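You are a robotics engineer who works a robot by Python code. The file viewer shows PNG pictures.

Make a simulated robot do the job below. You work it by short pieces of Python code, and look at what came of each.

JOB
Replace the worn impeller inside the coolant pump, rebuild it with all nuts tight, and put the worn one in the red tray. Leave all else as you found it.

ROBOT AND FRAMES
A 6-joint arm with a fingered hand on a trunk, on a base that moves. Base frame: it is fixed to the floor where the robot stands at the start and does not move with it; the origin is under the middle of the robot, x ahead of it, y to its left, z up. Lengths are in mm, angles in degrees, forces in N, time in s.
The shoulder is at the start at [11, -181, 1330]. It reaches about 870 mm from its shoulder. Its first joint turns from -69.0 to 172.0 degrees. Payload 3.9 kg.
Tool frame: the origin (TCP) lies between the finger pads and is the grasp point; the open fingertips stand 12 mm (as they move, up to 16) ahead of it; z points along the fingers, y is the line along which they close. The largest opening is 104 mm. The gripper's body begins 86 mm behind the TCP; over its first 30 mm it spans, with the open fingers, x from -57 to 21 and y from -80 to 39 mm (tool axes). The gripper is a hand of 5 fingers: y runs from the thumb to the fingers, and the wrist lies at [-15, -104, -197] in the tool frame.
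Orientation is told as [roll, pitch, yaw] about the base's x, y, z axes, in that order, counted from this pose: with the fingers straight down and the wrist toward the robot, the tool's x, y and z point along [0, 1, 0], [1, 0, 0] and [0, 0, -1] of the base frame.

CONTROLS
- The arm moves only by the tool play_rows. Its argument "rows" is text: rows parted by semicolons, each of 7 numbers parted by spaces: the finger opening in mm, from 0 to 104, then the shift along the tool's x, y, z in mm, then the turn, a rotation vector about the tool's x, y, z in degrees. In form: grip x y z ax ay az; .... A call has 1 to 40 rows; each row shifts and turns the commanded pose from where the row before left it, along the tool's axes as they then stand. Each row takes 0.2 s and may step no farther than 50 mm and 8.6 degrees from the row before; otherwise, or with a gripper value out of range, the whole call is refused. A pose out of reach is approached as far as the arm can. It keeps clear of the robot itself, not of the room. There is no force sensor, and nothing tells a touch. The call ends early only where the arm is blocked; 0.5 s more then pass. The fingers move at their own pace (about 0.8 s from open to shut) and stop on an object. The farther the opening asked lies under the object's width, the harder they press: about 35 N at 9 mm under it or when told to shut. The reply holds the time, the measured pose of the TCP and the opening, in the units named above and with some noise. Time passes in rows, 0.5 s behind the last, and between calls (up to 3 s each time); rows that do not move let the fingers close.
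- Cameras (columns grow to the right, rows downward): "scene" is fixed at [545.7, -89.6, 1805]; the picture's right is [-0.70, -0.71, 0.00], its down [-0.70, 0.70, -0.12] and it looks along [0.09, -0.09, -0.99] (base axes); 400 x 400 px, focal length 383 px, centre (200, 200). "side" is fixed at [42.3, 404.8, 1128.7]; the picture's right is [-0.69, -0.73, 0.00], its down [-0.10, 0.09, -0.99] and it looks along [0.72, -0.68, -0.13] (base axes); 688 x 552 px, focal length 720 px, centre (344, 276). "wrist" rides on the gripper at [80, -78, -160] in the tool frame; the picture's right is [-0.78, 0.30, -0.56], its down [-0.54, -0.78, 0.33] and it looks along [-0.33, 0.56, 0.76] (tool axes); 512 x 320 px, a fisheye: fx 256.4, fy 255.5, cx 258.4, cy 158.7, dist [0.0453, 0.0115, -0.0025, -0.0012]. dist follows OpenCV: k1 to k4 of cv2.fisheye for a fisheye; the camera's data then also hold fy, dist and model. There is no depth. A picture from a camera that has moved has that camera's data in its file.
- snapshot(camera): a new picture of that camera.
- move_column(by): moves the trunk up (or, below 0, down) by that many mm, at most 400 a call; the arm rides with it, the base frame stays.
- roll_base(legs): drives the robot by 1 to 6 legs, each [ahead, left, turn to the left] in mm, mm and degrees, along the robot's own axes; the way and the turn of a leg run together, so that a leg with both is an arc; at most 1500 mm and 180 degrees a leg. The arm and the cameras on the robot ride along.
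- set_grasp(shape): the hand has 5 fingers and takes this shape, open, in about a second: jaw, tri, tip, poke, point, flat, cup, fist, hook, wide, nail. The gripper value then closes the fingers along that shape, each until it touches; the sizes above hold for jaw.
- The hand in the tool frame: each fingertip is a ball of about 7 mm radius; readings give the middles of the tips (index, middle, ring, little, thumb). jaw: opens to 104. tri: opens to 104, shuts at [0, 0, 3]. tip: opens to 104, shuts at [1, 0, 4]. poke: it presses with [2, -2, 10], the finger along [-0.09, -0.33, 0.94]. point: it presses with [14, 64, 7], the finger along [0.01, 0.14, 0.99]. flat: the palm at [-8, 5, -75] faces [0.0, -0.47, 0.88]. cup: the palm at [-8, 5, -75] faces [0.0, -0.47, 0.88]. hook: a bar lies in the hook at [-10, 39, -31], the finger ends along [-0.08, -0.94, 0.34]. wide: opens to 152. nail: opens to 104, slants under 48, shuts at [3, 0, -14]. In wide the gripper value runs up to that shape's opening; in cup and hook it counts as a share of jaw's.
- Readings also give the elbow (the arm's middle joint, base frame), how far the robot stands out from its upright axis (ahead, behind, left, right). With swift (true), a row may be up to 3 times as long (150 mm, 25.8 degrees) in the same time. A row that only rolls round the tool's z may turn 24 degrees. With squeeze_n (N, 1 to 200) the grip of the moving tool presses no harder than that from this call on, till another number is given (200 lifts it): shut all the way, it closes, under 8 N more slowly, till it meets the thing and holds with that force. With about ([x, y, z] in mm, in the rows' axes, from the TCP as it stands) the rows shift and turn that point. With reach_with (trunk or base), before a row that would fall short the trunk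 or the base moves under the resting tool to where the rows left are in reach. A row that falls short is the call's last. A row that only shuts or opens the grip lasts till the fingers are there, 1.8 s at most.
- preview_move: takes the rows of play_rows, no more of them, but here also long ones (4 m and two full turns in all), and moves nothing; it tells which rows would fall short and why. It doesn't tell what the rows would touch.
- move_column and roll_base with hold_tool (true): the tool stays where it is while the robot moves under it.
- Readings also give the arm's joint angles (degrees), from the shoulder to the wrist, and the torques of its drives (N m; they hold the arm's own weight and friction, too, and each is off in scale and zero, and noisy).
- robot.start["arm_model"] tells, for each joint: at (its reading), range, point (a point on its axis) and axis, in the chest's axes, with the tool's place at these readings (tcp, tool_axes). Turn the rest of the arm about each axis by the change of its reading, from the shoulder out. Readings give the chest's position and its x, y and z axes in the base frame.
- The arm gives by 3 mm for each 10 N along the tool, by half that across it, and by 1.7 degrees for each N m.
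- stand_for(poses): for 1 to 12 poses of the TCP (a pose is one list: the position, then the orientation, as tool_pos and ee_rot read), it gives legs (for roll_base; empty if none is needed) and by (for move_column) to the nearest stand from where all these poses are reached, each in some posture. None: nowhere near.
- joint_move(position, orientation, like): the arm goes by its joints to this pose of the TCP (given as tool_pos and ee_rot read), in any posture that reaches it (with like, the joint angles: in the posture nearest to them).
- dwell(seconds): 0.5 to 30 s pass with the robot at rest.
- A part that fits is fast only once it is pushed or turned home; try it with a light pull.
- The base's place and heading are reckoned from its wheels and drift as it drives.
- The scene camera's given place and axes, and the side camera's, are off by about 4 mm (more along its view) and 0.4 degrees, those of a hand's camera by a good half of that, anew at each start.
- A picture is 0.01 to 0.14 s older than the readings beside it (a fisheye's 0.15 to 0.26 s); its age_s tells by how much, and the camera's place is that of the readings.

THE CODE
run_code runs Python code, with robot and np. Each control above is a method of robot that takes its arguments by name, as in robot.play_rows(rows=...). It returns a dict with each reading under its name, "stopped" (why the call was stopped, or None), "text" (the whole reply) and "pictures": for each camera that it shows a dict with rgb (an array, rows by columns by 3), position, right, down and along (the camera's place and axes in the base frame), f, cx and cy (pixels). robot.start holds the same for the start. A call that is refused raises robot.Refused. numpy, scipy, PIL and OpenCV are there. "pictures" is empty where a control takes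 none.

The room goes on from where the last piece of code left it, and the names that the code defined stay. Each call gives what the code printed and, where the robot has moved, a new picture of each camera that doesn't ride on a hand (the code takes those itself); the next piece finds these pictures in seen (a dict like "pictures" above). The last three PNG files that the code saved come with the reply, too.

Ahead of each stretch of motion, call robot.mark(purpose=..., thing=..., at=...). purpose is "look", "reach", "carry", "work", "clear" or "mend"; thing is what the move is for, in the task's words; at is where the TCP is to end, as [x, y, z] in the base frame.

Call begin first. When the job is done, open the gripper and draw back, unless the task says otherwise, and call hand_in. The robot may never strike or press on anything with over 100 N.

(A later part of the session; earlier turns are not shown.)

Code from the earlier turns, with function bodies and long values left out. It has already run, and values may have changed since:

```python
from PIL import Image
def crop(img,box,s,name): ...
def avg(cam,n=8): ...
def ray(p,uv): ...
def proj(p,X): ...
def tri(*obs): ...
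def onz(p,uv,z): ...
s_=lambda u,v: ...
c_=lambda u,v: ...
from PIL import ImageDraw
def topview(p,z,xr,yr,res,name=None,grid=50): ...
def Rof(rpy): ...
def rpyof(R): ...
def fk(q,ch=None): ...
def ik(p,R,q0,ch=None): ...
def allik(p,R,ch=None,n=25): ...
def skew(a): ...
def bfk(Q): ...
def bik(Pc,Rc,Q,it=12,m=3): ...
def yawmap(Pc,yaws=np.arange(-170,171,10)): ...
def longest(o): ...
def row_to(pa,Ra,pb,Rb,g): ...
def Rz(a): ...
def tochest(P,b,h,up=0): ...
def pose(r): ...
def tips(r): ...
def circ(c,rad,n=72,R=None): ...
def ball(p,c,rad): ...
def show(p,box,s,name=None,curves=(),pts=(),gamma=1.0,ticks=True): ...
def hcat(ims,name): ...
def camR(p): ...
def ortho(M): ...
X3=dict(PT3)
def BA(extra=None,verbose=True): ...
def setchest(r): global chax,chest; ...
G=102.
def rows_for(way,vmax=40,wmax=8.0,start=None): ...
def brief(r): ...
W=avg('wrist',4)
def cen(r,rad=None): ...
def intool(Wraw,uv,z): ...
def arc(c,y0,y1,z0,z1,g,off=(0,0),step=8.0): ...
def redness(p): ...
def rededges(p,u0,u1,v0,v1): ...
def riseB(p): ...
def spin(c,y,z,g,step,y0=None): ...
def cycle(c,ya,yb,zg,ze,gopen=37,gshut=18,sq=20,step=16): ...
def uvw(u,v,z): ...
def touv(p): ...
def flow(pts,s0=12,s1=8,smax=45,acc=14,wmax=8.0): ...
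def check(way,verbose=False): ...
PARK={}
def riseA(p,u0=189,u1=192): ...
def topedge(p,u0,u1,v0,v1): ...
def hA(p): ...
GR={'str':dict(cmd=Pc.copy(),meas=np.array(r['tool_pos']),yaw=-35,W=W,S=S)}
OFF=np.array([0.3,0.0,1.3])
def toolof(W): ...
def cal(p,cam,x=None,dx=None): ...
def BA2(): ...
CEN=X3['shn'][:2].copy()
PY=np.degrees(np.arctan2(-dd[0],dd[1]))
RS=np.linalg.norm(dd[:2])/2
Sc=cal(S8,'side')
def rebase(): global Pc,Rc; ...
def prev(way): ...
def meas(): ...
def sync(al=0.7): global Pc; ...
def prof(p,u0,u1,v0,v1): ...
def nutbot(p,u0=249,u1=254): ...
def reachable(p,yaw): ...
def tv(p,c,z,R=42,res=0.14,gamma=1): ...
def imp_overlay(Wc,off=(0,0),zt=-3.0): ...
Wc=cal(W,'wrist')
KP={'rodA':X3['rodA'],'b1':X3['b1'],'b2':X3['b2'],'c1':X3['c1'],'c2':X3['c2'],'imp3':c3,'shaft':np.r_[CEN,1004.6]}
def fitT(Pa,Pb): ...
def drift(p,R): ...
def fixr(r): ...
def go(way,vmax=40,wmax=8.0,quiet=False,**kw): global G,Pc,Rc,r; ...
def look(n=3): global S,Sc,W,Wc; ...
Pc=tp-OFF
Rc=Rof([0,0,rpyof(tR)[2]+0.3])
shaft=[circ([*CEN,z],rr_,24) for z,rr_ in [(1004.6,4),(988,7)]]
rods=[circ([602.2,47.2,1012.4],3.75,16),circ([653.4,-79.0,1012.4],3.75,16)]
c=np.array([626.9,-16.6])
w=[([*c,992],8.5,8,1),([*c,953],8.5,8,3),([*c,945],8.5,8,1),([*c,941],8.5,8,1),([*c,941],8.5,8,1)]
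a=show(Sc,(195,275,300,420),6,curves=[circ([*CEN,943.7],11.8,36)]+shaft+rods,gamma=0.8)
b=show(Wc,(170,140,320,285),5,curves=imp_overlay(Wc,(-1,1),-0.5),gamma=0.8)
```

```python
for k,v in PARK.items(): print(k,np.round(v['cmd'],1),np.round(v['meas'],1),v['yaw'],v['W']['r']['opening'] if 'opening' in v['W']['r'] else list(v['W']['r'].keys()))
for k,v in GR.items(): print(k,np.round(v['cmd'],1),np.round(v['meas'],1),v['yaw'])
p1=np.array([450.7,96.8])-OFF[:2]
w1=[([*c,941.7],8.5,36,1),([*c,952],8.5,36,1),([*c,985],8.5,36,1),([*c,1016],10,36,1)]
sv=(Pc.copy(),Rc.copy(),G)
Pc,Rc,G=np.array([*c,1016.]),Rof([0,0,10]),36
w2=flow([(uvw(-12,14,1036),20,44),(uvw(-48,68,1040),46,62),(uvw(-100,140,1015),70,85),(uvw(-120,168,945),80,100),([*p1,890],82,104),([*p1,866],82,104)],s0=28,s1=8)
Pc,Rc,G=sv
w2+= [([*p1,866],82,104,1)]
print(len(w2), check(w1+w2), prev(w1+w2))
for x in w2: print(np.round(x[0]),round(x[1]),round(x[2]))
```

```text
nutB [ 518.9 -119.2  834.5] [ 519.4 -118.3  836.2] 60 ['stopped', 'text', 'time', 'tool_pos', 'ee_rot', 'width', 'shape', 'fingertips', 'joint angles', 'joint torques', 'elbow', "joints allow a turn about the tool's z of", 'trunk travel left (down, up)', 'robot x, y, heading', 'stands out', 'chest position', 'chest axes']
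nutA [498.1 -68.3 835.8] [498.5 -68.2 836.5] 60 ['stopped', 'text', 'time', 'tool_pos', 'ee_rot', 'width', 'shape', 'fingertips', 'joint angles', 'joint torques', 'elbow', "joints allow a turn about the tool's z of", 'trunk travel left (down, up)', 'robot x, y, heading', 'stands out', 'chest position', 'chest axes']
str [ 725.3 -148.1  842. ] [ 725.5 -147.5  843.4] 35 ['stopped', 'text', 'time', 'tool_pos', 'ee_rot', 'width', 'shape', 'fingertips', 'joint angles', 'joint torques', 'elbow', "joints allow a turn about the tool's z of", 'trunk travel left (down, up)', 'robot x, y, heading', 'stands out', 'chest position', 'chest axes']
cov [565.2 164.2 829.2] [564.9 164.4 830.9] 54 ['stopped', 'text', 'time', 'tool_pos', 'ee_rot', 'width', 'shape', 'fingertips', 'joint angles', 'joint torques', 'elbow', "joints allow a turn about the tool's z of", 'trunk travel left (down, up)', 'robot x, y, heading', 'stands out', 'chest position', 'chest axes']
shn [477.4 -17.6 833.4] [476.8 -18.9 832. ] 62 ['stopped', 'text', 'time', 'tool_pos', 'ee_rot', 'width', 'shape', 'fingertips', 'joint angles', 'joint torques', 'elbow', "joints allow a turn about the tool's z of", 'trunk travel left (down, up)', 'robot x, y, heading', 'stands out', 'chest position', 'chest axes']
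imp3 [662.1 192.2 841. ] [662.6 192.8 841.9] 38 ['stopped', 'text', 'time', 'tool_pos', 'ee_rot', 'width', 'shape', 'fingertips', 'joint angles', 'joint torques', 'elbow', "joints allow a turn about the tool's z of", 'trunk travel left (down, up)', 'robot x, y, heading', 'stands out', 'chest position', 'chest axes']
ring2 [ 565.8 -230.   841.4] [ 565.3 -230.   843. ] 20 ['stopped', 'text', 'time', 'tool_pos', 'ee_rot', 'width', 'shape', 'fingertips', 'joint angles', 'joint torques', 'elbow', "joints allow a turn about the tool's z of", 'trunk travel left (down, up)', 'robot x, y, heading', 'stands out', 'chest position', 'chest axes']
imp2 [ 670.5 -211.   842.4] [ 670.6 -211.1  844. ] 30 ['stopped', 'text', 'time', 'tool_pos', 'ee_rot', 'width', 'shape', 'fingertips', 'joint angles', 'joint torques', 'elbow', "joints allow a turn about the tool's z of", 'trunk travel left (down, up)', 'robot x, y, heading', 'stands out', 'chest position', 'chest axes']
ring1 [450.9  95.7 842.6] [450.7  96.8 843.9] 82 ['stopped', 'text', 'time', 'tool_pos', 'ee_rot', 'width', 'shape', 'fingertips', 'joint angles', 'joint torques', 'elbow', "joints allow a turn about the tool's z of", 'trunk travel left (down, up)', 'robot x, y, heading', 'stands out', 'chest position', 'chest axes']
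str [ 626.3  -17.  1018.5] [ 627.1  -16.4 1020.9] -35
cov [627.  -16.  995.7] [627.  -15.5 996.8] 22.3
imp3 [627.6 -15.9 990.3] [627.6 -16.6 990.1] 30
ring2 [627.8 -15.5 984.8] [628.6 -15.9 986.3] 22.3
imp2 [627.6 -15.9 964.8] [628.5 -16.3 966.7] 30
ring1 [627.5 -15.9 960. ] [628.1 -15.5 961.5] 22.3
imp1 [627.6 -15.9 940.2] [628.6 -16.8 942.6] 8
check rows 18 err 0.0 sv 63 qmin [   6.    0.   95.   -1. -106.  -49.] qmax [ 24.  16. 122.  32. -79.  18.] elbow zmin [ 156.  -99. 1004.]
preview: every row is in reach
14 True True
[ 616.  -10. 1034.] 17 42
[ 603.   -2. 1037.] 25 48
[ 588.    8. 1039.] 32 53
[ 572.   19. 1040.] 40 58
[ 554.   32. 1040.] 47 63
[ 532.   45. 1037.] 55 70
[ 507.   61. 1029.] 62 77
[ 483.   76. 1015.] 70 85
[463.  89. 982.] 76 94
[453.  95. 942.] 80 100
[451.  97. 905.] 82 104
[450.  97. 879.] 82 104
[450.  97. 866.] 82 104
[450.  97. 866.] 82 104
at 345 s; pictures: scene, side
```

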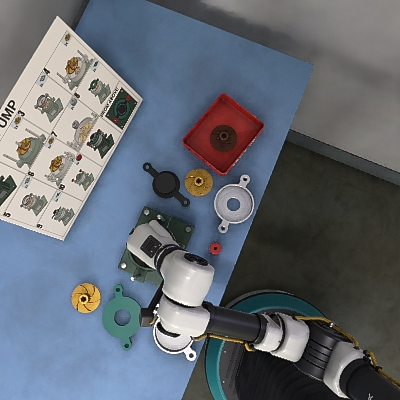

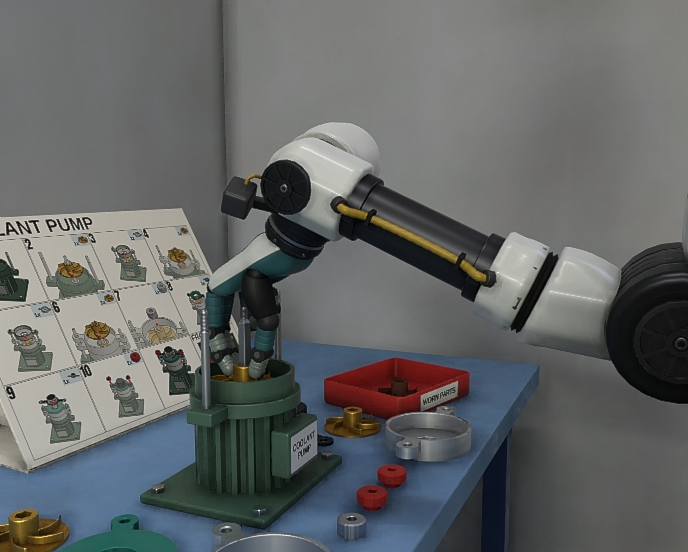

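```python
robot.mark(purpose='clear',thing='new impeller',at=[627,-16.6,1022])
w1=[(Pc.copy(),8.5,36,1),([*c,953],8.5,36,1),([*c,987],8.5,36,1),([*c,1022],10,36,1)]
go(w1)
robot.mark(purpose='reach',thing='lower stage ring',at=[450.7,96.8,843.5])
w2=flow([(uvw(-12,14,1038),20,44),(uvw(-48,68,1040),46,62),(uvw(-100,140,1015),70,85),(uvw(-120,168,945),80,100),([*p1,890],82,104),([*p1,866],82,104)],s0=18,s1=8)+[([*p1,866],82,104,1)]
assert check(w2)
go(w2)
look(4)
print(Wc['tool'][0], rpyof(Wc['tool'][1]), meas()[0])
Wp=cal(PARK['ring1']['W'],'wrist'); print(Wp['tool'][0], rpyof(Wp['tool'][1]))
def ringc(c_,y,z):
    R_=Rz(y)[:2,:2]
    return [circ([*c_,z],50,90),circ([*c_,z],46,90)]+[circ([*(np.array(c_)+R_@[0,s_*RS]),z],5,16) for s_ in (1,-1)]
cv=ringc([450.7,96.8],82,845.8)
hcat([show(Wp,(130,110,370,320),3,curves=cv),show(Wc,(130,110,370,320),3,curves=cv)],'a.png')
show(Sc,(150,290,340,552),4,'b.png',curves=[circ([*CEN,943.7],11.8,36)]+cv)
```

```text
t 346.5 pos [625.16, -18.44, 1023.4] err [-1.7 -1.8  1.4] rot [0.0, 0.0, 10.02] cmd [ 0.  0. 10.] w 37.6 stop None
   tips [[8.9, 24.7, 3.1], [-9.5, 24.4, 3.7], [-0.2, -25.9, 3.3]] q [24.7, 12.3, 0.0, 104.0, 1.8, -92.9, 16.1] tq [13.62, 4.1, 0.15, 5.41, -0.79, 0.62, 0.01]
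check rows 14 err 0.0 sv 63 qmin [   6.    0.  106.    8. -106.  -49.] qmax [ 25.  16. 122.  32. -89.  11.] elbow zmin [ 156.  -98. 1004.]
t 349.5 pos [452.52, 97.19, 865.8] err [ 2.1  0.4 -0.2] rot [0.2, 0.0, 81.52] cmd [ 0.  0. 82.] w 101.4 stop None
   tips [[8.3, 57.8, 2.2], [-9.8, 57.4, 4.3], [-0.2, -58.5, 1.6]] q [6.3, -0.7, 0.0, 106.4, 28.7, -89.5, -48.9] tq [9.14, 0.3, 0.2, 7.0, -0.12, 0.49, 0.0]
[451.26  97.35 865.8 ] [ 0.23  0.06 81.54] [451.49  97.59 865.15]
[450.73  96.76 843.92] [ 0.02 -0.14 81.76]
at 350 s; pictures: scene, side, a.png, b.png
```

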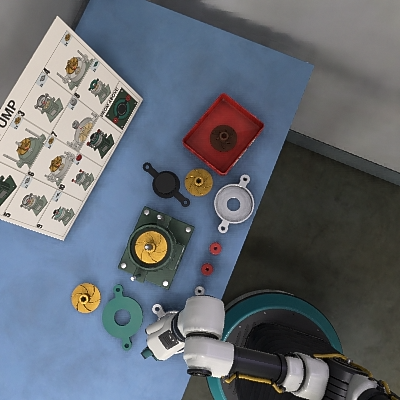

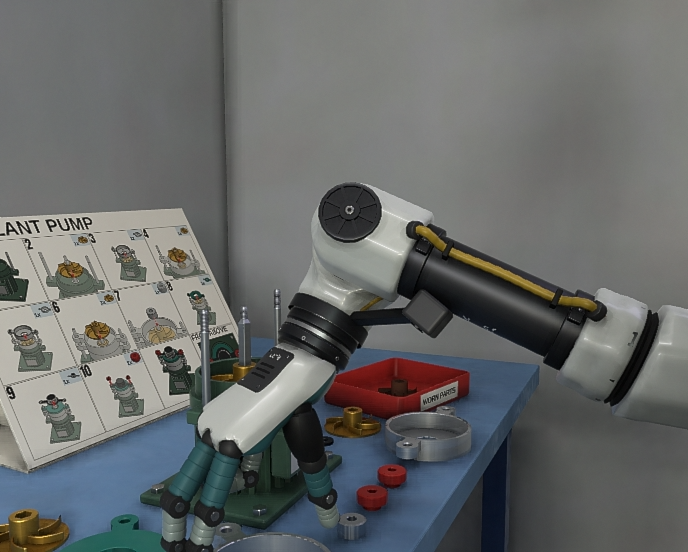

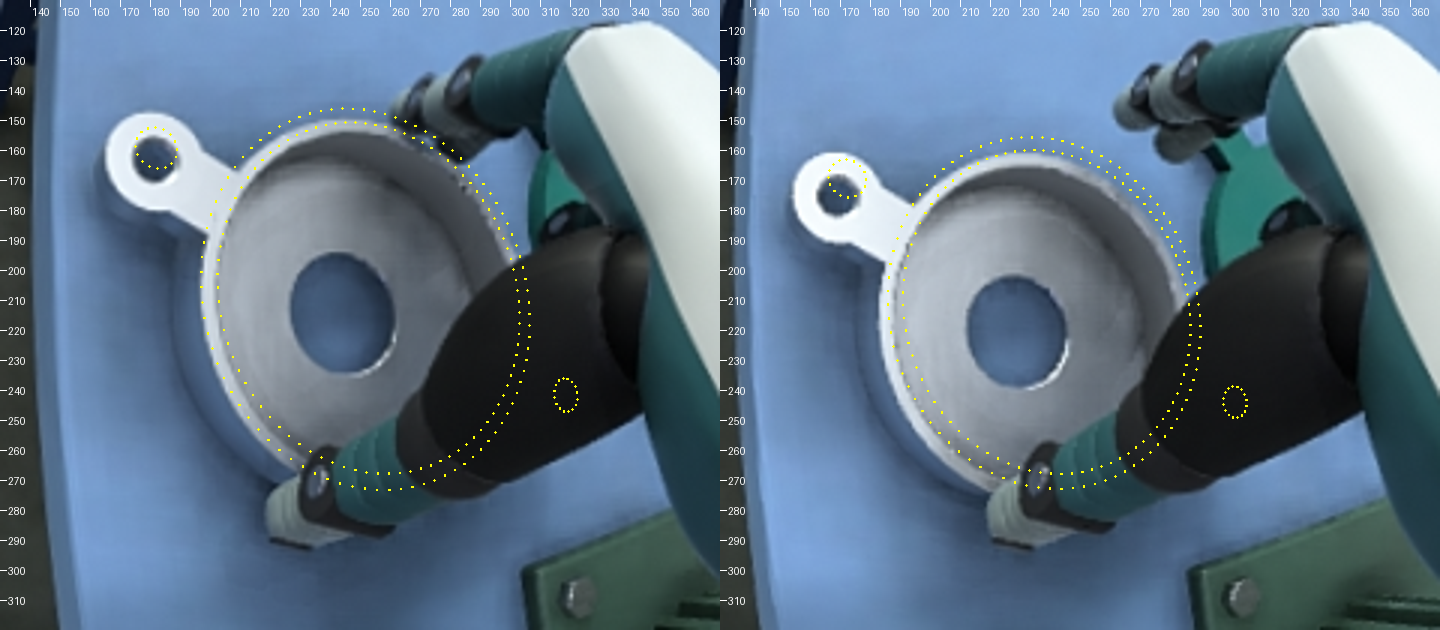

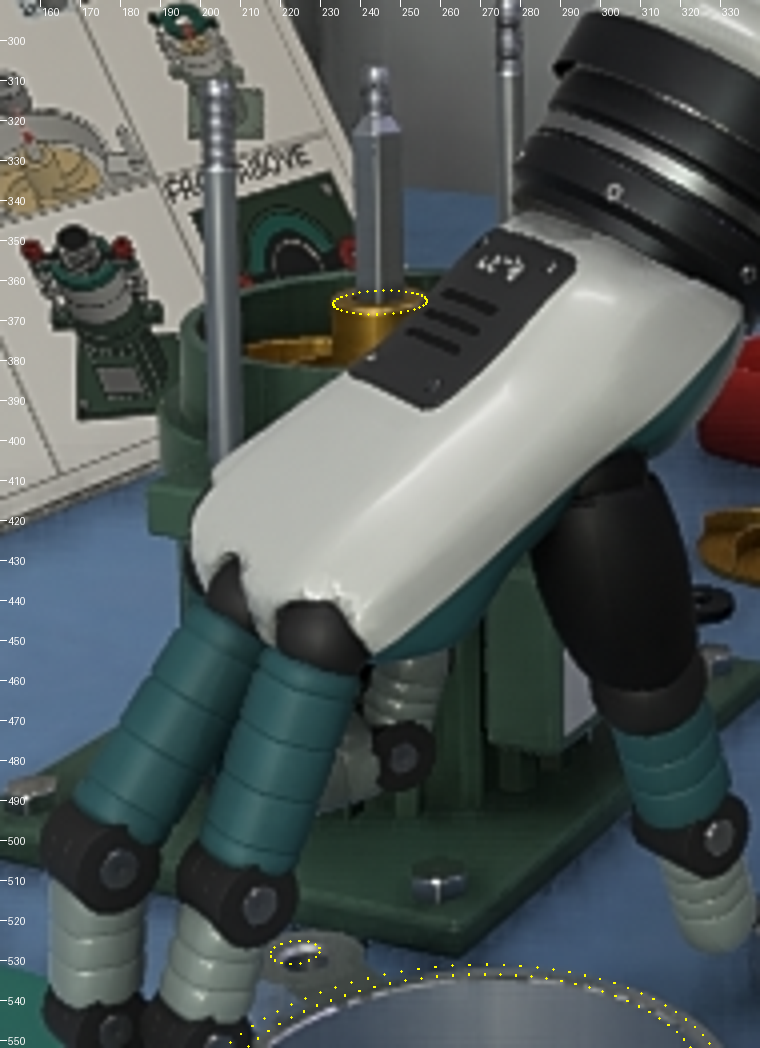

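```python
def tvw(p,c_,z,R=85,res=0.25,cv=(),gamma=1):
    im=topview(p,z,(c_[0]-R,c_[0]+R),(c_[1]-R,c_[1]+R),res,grid=0); d=ImageDraw.Draw(im)
    for cu in cv:
        for X in cu:
            u=(c_[1]+R-X[1])/res; v=(c_[0]+R-X[0])/res; d.ellipse([u-.7,v-.7,u+.7,v+.7],fill='red')
    return im
hcat([tvw(Wp,(450.7,96.8),845.8,cv=cv),tvw(Wc,(450.7,96.8),845.8,cv=cv)],'a.png')
Wg=cal(GR['ring1']['W'],'wrist'); print(Wg['tool'][0], rpyof(Wg['tool'][1]), GR['ring1']['W']['r']['fingertips'], PARK['ring1']['W']['r']['fingertips'])
Wu=cal(GR['ring1']['Wup'],'wrist'); print(Wu['tool'][0], rpyof(Wu['tool'][1]))
hcat([tvw(Wg,CEN,963.3,cv=ringc(CEN,PY,963.3)),tvw(Wu,CEN,963.3+Wu['tool'][0][2]-Wg['tool'][0][2],cv=ringc(CEN,PY,963.3))],'b.png')
```

```text
[628.09 -15.46 961.52] [ 0.02  0.24 22.  ] [[8.6, 56.4, 4.1], [-9.4, 53.9, 5.6], [-24.5, -6.4, -55.3], [-35.6, -8.6, -61.6], [-0.1, -56.6, 2.6]] [[9.2, 57.2, 2.7], [-8.8, 57.7, 3.2], [-24.9, -7.1, -56.9], [-36.7, -8.5, -62.8], [-0.9, -58.7, 1.2]]
[ 628.18  -15.41 1054.21] [ 0.02  0.31 22.01]
at 350 s; pictures: a.png, b.png
```

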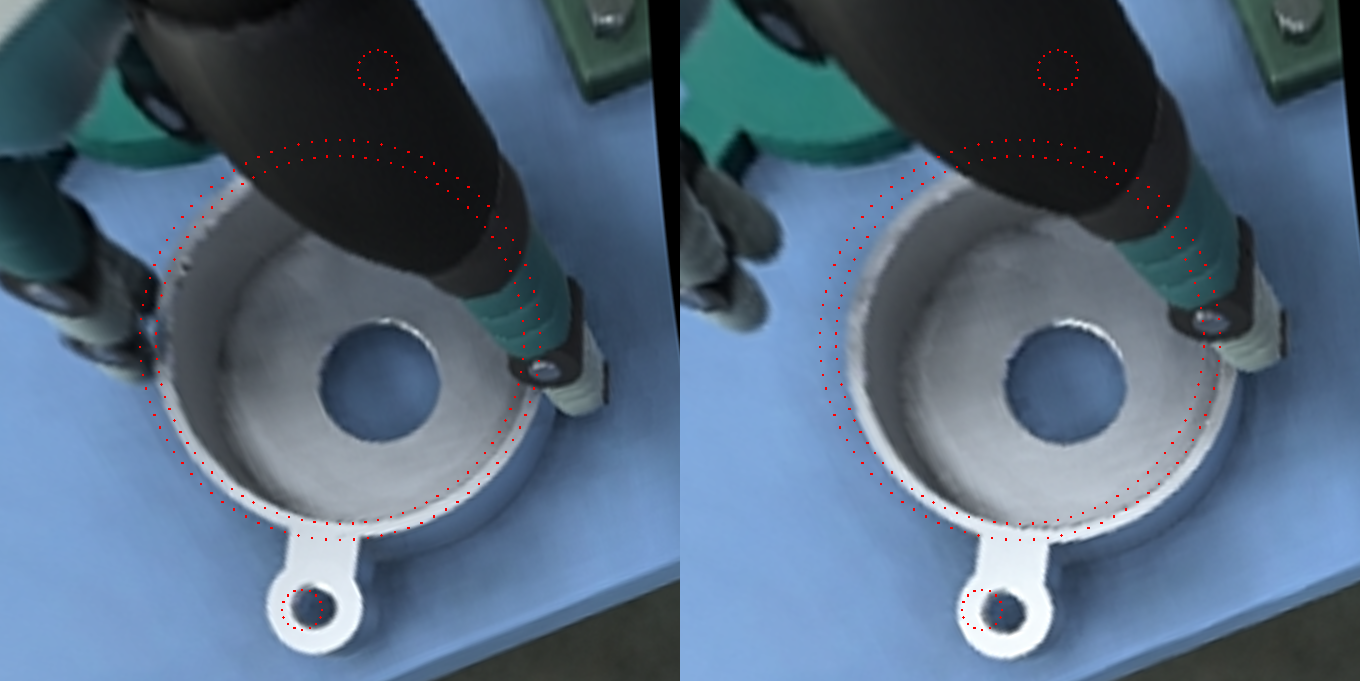

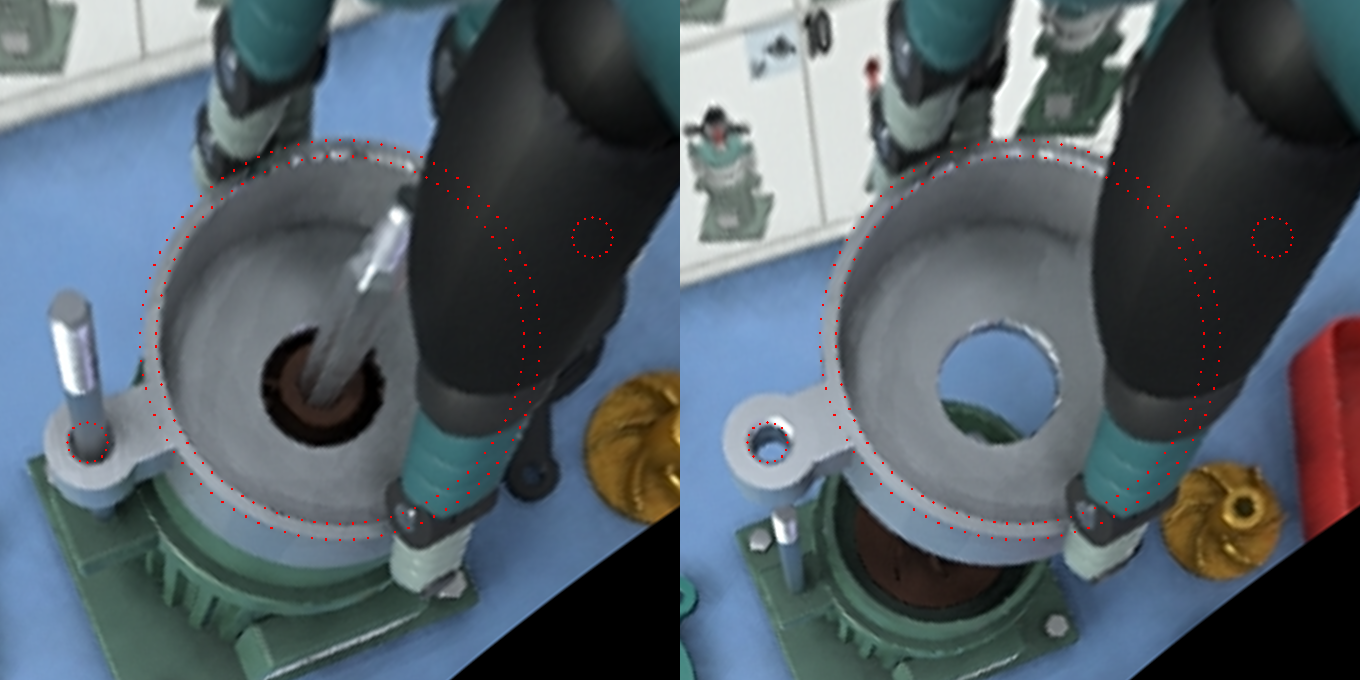

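```python
from scipy.optimize import least_squares
from scipy.ndimage import map_coordinates, gaussian_filter
def sampl(p,X,ch):
    uv=proj(p,X)-0.5; im=p['rgb'].astype(float)@np.array(ch,float)
    return map_coordinates(im,[uv[...,1],uv[...,0]],order=3,mode='nearest')
def edgepts(p,c_,z,rad,angs,ch,sgn,win=3.0):
    rr_=np.arange(rad-win,rad+win+.01,0.1); out=[]
    for a_ in np.radians(angs):
        X=np.stack([c_[0]+rr_*np.cos(a_),c_[1]+rr_*np.sin(a_),np.full_like(rr_,z)],1); g_=np.gradient(gaussian_filter(sampl(p,X,ch),3))*sgn
        i=np.argmax(g_); out.append(np.r_[X[i,:2],g_[i]])
    return np.array(out)
def fitc(P,rad=None,c0=None):
    c0=P[:,:2].mean(0) if c0 is None else c0
    if rad is None:
        s_=least_squares(lambda x:np.linalg.norm(P[:,:2]-x[:2],axis=1)-x[2],np.r_[c0,np.linalg.norm(P[:,:2]-c0,axis=1).mean()],loss='soft_l1',f_scale=0.2); return s_.x,np.median(np.abs(s_.fun))
    s_=least_squares(lambda x:np.linalg.norm(P[:,:2]-x,axis=1)-rad,c0,loss='soft_l1',f_scale=0.2); return np.r_[s_.x,rad],np.median(np.abs(s_.fun))
def ringfit(p,c_,y,z,verbose=True):
    c_=np.array(c_,float)
    for it in range(2):
        P=edgepts(p,c_,z,49.5,y+np.r_[np.arange(20,76,4),np.arange(106,160,4)],(1,0,-0.7),-1); f1,e1=fitc(P,49.5,c_); c_=f1[:2]
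    ec=c_+Rz(y)[:2,:2]@[0,RS]
    for it in range(3):
        P2=edgepts(p,ec,z,11.7,y+90+np.arange(-130,40,10),(1,0,-0.7),-1); f2,e2=fitc(P2,11.7,ec); ec=f2[:2]
    d=ec-c_; yy=np.degrees(np.arctan2(d[1],d[0]))-90; yy=(yy+180)%360-180
    tp,tR=p['tool']; ct=tR.T@(np.r_[c_,z]-tp); et=tR.T@(np.r_[ec,z]-tp)
    if verbose: print('ring',c_.round(2),round(e1,2),'ear',ec.round(2),round(e2,2),'dist',np.linalg.norm(d).round(2),'yaw',round(yy,2),'| tool',ct.round(2),et.round(2),'free r',fitc(P,None,c_)[0].round(1),fitc(P2,None,ec)[0].round(1))
    return c_,ec,yy,P,P2
o1=ringfit(Wg,CEN,PY,963.3); o2=ringfit(Wp,(450.7,94),82,845.8); o3=ringfit(Wc,(450.5,91.5),82,845.8)
hcat([tvw(Wg,CEN,963.3,cv=[o1[3],o1[4]]),tvw(Wc,(450.7,96.8),845.8,cv=[o3[3],o3[4]])],'a.png')
```

```text
ring [628.   -16.27] 0.11 ear [602.52  46.63] 0.12 dist 67.86 yaw 22.05 | tool [-0.71 -0.4  -1.77] [67.15 -0.46 -1.75] free r [628.3 -17.   50.1] [602.2  45.6  12.7]
ring [451.03  94.14] 0.09 ear [384.23 103.48] 0.08 dist 67.45 yaw 82.05 | tool [-0.67 -2.54 -1.88] [66.78 -2.88 -1.87] free r [451.   94.2  49.4] [384.4 103.2  12. ]
ring [449.62  91.41] 0.08 ear [383.05 100.77] 0.09 dist 67.23 yaw 81.99 | tool [ 0.66 -6.1  20.01] [67.89 -6.63 20.27] free r [449.   91.5  49. ] [383.  100.9  11.6]
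at 350 s; pictures: a.png
```

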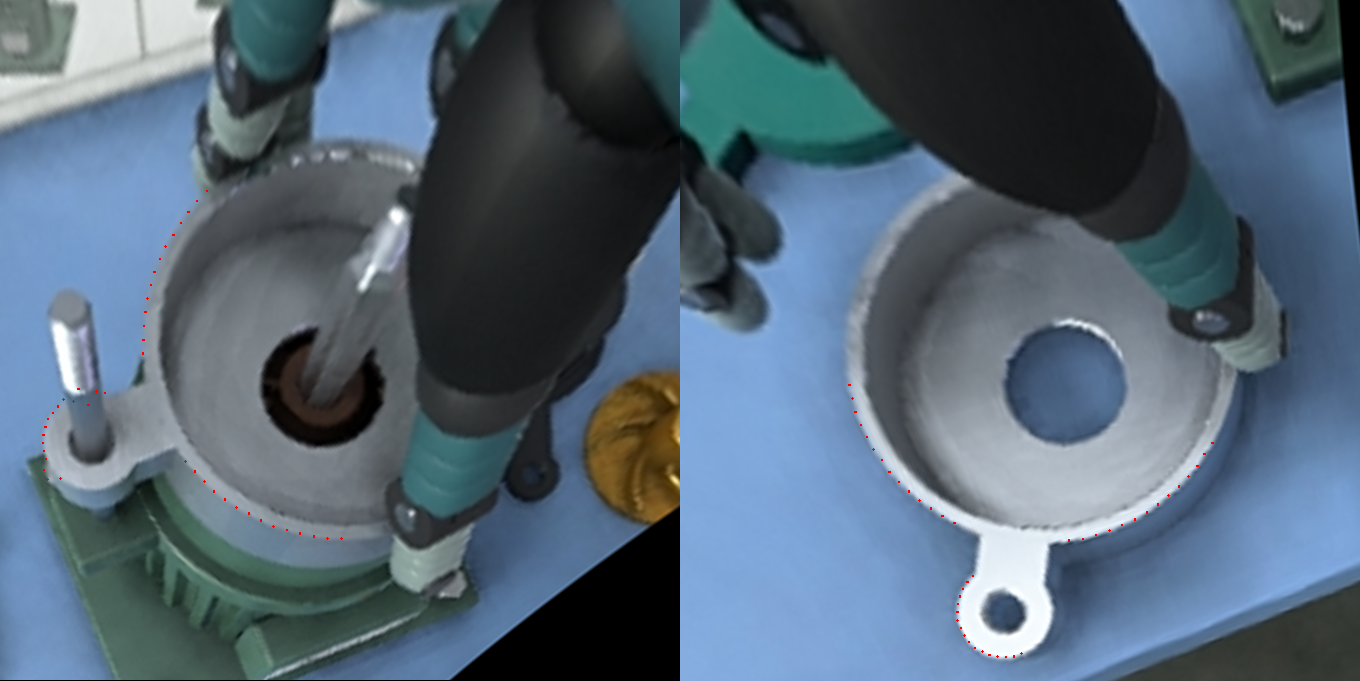

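```python
look(6)
print(Wc['tool'][0], rpyof(Wc['tool'][1]), meas()[0], W.get('age_s'))
o3=ringfit(Wc,(450.5,91.5),82,845.8)
o3=ringfit(Wc,(450.5,91.5),82,844.3)
sn=robot.snapshot(camera='wrist'); print(sn['text'][:600])
```

```text
[451.26  97.35 865.8 ] [ 0.23  0.06 81.54] [451.49  97.59 865.15] 0.169
ring [449.62  91.42] 0.08 ear [383.01 100.79] 0.09 dist 67.27 yaw 81.99 | tool [ 0.66 -6.09 20.01] [67.93 -6.61 20.27] free r [449.   91.5  49. ] [382.9 101.   11.5]
ring [449.86  92.  ] 0.09 ear [383.12 101.47] 0.07 dist 67.4 yaw 81.92 | tool [ 0.51 -5.48 21.5 ] [67.91 -5.93 21.77] free r [449.9  92.   49.6] [383.1 101.5  11.7]
taken
at 350 s; pictures: none, as the robot has not moved
```

```python
p1=np.array([448.6,91.8])
w=[([*p1,860],82.4,104,1),([*p1,851],82.4,104,1),([*p1,842.6],82.4,104,1),([*p1,842.6],82.4,104,1)]
assert check(w) and prev(w)
go(w)
look(3); print(Wc['tool'][0], rpyof(Wc['tool'][1]), meas()[0])
o3=ringfit(Wc,(450,91.8),82,845.8)
show(Wc,(130,110,370,320),3,'a.png')
```

```text
check rows 4 err 0.0 sv 89 qmin [  5.   1. 103.  31. -88. -51.] qmax [  5.   1. 106.  31. -86. -50.] elbow zmin [ 152. -106. 1002.]
preview: every row is in reach
t 351.1 pos [447.59, 92.52, 844.6] err [-1.   0.7  2. ] rot [0.1, 0.0, 82.12] cmd [ 0.   0.  82.4] w 101.4 stop None
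   tips [[8.3, 57.8, 2.2], [-9.8, 57.4, 4.3], [-0.2, -58.5, 1.6]] q [4.9, 0.2, 0.0, 103.9, 29.8, -86.1, -51.0] tq [9.39, -0.33, 0.05, 6.36, -0.14, 0.42, -0.04]
[448.07  91.97 844.21] [ 0.21  0.02 82.04] [447.71  92.05 844.34]
ring [450.17  92.88] 0.08 ear [383.36 102.51] 0.09 dist 67.5 yaw 81.8 | tool [-1.95  1.18 -1.6 ] [65.55  1.47 -1.36] free r [450.   92.9  49.3] [383.5 102.3  11.9]
at 351 s; pictures: scene, side, a.png
```

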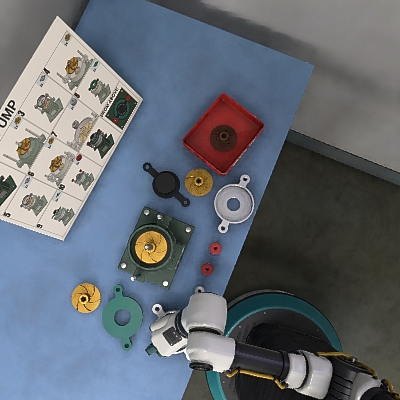

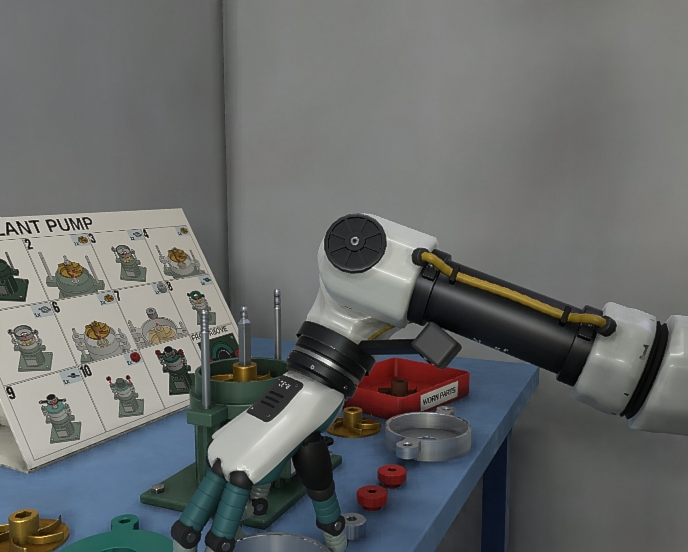

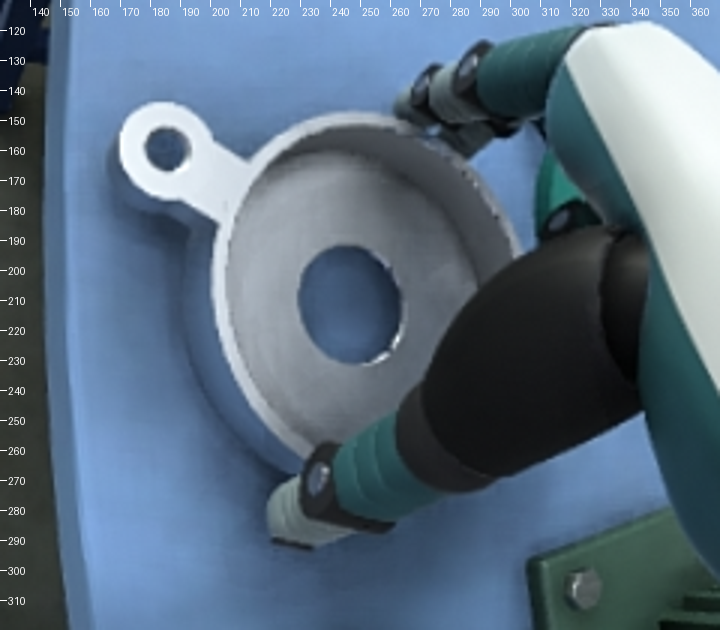

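```python
p1=np.array([450.0,92.9])
w=[([*p1,842.4],82.2,104,1),([*p1,842.4],82.2,88,1),([*p1,842.4],82.2,88,1)]
go(w,squeeze_n=20)
look(3); print(Wc['tool'][0], rpyof(Wc['tool'][1]), meas()[0])
o3=ringfit(Wc,(450,92.8),82,845.8)
Wgrip=Wc
hcat([show(Wg,(150,120,330,300),4),show(Wc,(150,120,330,300),4)],'a.png')
```

```text
t 352.6 pos [450.89, 92.6, 841.6] err [ 0.9 -0.3 -0.8] rot [0.1, 0.1, 82.12] cmd [ 0.   0.  82.2] w 92.4 stop None
   tips [[8.2, 53.3, 3.8], [-9.5, 53.5, 2.9], [0.2, -54.5, 3.1]] q [5.2, 0.0, 0.0, 103.3, 29.6, -85.9, -51.2] tq [8.47, -0.39, 0.01, 6.58, 0.05, 0.44, 0.01]
[450.25  92.96 842.49] [ 0.21  0.11 82.08] [450.22  92.98 841.98]
ring [450.81  92.  ] 0.05 ear [384.12 101.29] 0.06 dist 67.33 yaw 82.08 | tool [-0.68 -0.87 -3.31] [66.66 -0.88 -3.06] free r [450.7  92.   49.4] [384.2 101.2  11.8]
at 353 s; pictures: scene, side, a.png
```

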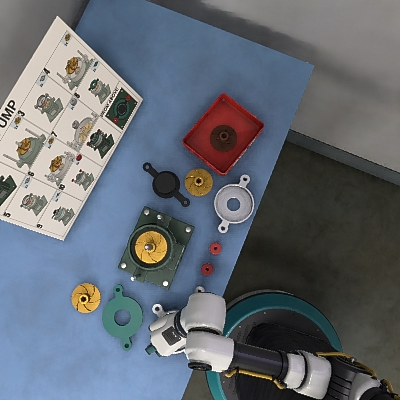

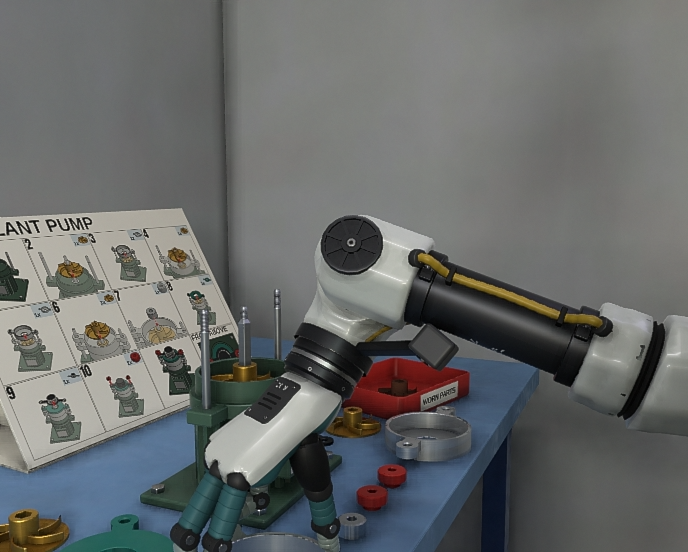

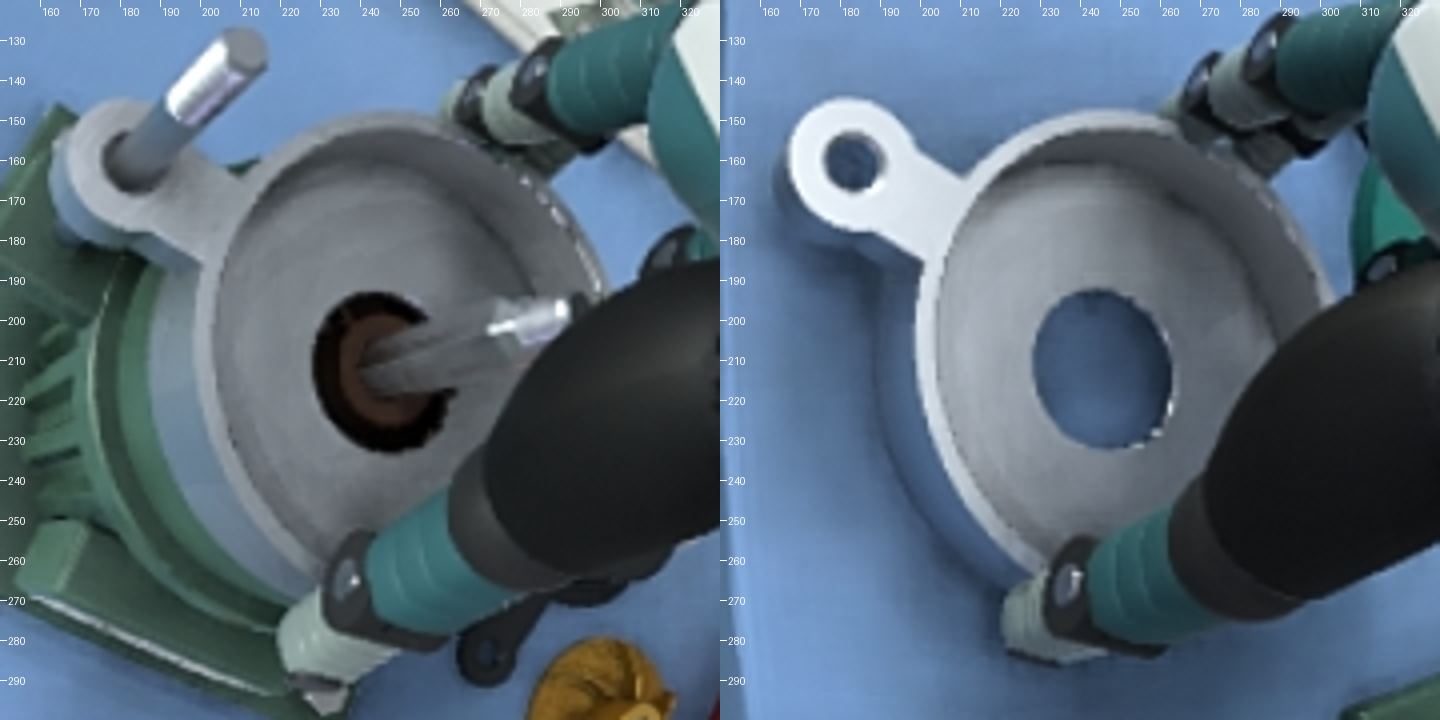

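```python
robot.mark(purpose='carry',thing='lower stage ring onto the pump',at=[628,-15.6,961.5])
cr=np.array([627.6,-15.7])
w=flow([([*p1,870],82,88),(uvw(-120,166,950),80,88),(uvw(-100,140,1030),70,88),(uvw(-45,65,1054),46,88),(uvw(-8,11,1050),26,88),([*cr,1041],22.4,88),([*cr,1029],22.4,88)],s0=10,s1=6,smax=42)+[([*cr,1029],22.4,88,1)]*2
assert check(w) and prev(w)
go(w,squeeze_n=20)
look(5); print(Wc['tool'][0], rpyof(Wc['tool'][1]), meas()[0])
zt=Wc['tool'][0][2]+2.0
o3=ringfit(Wc,CEN,22,zt)
show(Sc,(180,255,305,345),10,'a.png',curves=rods,gamma=0.8)
show(Wc,(150,120,330,300),5,'b.png',curves=rods+shaft)
```

```text
check rows 15 err 0.0 sv 60 qmin [   6.    1.  104.   14. -108.  -50.] qmax [ 26.  18. 123.  32. -88.   8.] elbow zmin [ 155. -103. 1003.]
preview: every row is in reach
t 356.4 pos [626.78, -15.35, 1030.9] err [-0.8  0.3  1.9] rot [-0.2, 0.1, 22.32] cmd [ 0.   0.  22.4] w 93.8 stop None
   tips [[8.2, 53.3, 3.8], [-9.5, 53.5, 2.9], [0.2, -54.5, 3.1]] q [25.1, 16.5, 0.0, 104.9, 13.0, -92.6, 7.6] tq [13.98, 4.68, 0.4, 6.82, -0.82, 0.81, 0.05]
[ 627.21  -15.58 1030.26] [-0.21  0.1  22.24] [ 626.92  -15.53 1030.24]
ring [626.9  -16.85] 0.07 ear [601.55  45.68] 0.08 dist 67.48 yaw 22.07 | tool [-1.06 -0.78 -1.99] [66.42 -0.57 -2.25] free r [626.9 -17.   49.6] [601.4  45.5  11.9]
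at 356 s; pictures: scene, side, a.png, b.png
```

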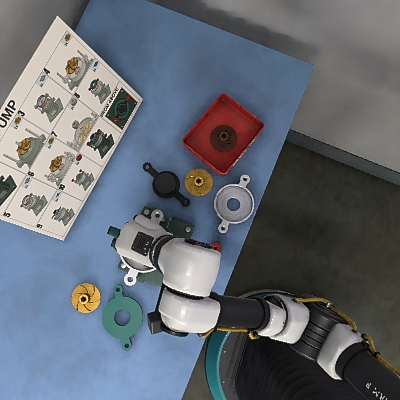

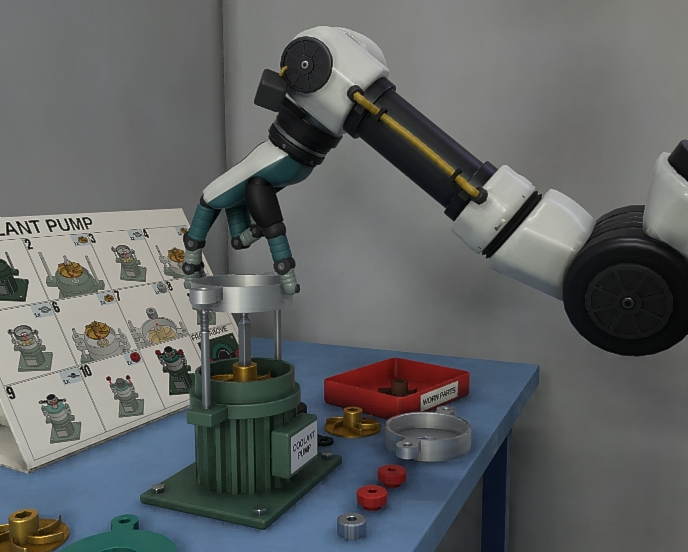

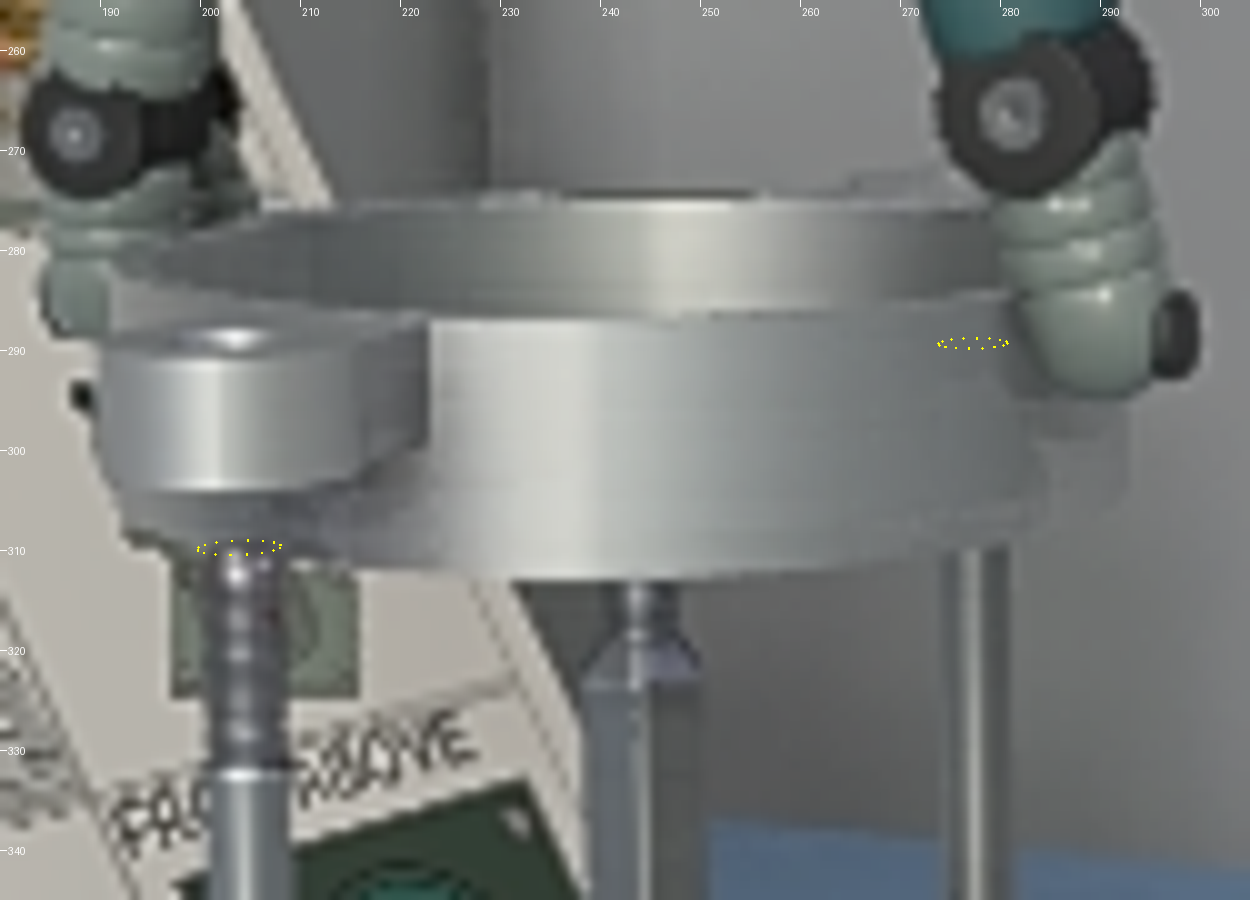

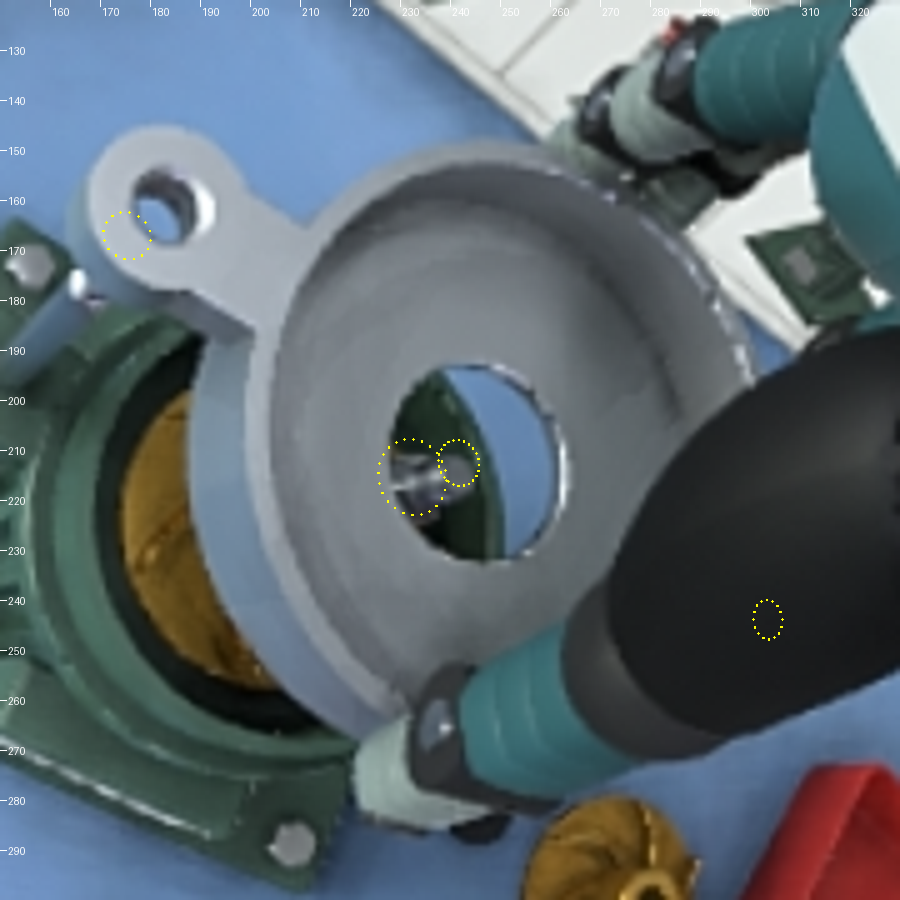

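```python
def ringm(c_,y,z,R3=None):
    R_=Rz(y); c3=np.r_[c_,z]
    cv=[circ(c3,49.5,120),circ(c3-[0,0,25],49.5,120)]
    for s_ in (1,-1):
        e=c3+R_@[0,s_*RS,0]; cv+=[circ(e,11.7,36),circ(e-[0,0,13],11.7,36)]
    return cv
Sg=cal(GR['ring1']['S'],'side'); Su=cal(GR['ring1']['Sup'],'side')
a=show(Sg,(180,325,305,390),11,curves=ringm(CEN,PY,963.3),gamma=0.8)
b=show(Sc,(180,260,305,325),11,curves=ringm(CEN,PY,1032.2),gamma=0.8)
o=Image.new('RGB',(a.width,a.height*2)); o.paste(a,(0,0)); o.paste(b,(0,a.height)); o.save('a.png')
print(KP if not isinstance(KP,dict) else list(KP.items())[:20]); print(X3 if not isinstance(X3,dict) else {k:np.round(v,1) for k,v in X3.items()})
```

```text
[('rodA', array([ 602.22,   47.18, 1012.41])), ('b1', array([652.56,  72.28, 834.  ])), ('b2', array([546.99,  28.67, 833.95])), ('c1', array([658.41,  88.33, 828.33])), ('c2', array([531.06,  35.08, 828.31])), ('imp3', array([662.19, 195.28, 845.8 ])), ('shaft', array([ 627.84,  -15.98, 1004.6 ]))]
{'nutA': array([ 602.1,   47.1, 1017.1]), 'nutB': array([ 653.4,  -79. , 1017.1]), 'str': array([ 627.6,  -15.6, 1025.8]), 'b1': array([652.6,  72.3, 834. ]), 'b2': array([547. ,  28.7, 834. ]), 'b3': array([ 601.8, -104.6,  834. ]), 'c1': array([658.4,  88.3, 828.3]), 'c2': array([531.1,  35.1, 828.3]), 'c3': array([ 595.2, -120.8,  828.4]), 'tablecorner': array([ 677.2, -662.9,  816.3]), 'rodA': array([ 602.2,   47.2, 1012.4]), 'rodB': array([ 653.4,  -79. , 1012.4]), 'shn': array([ 627.8,  -16. , 1007.2])}
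at 356 s; pictures: a.png
```

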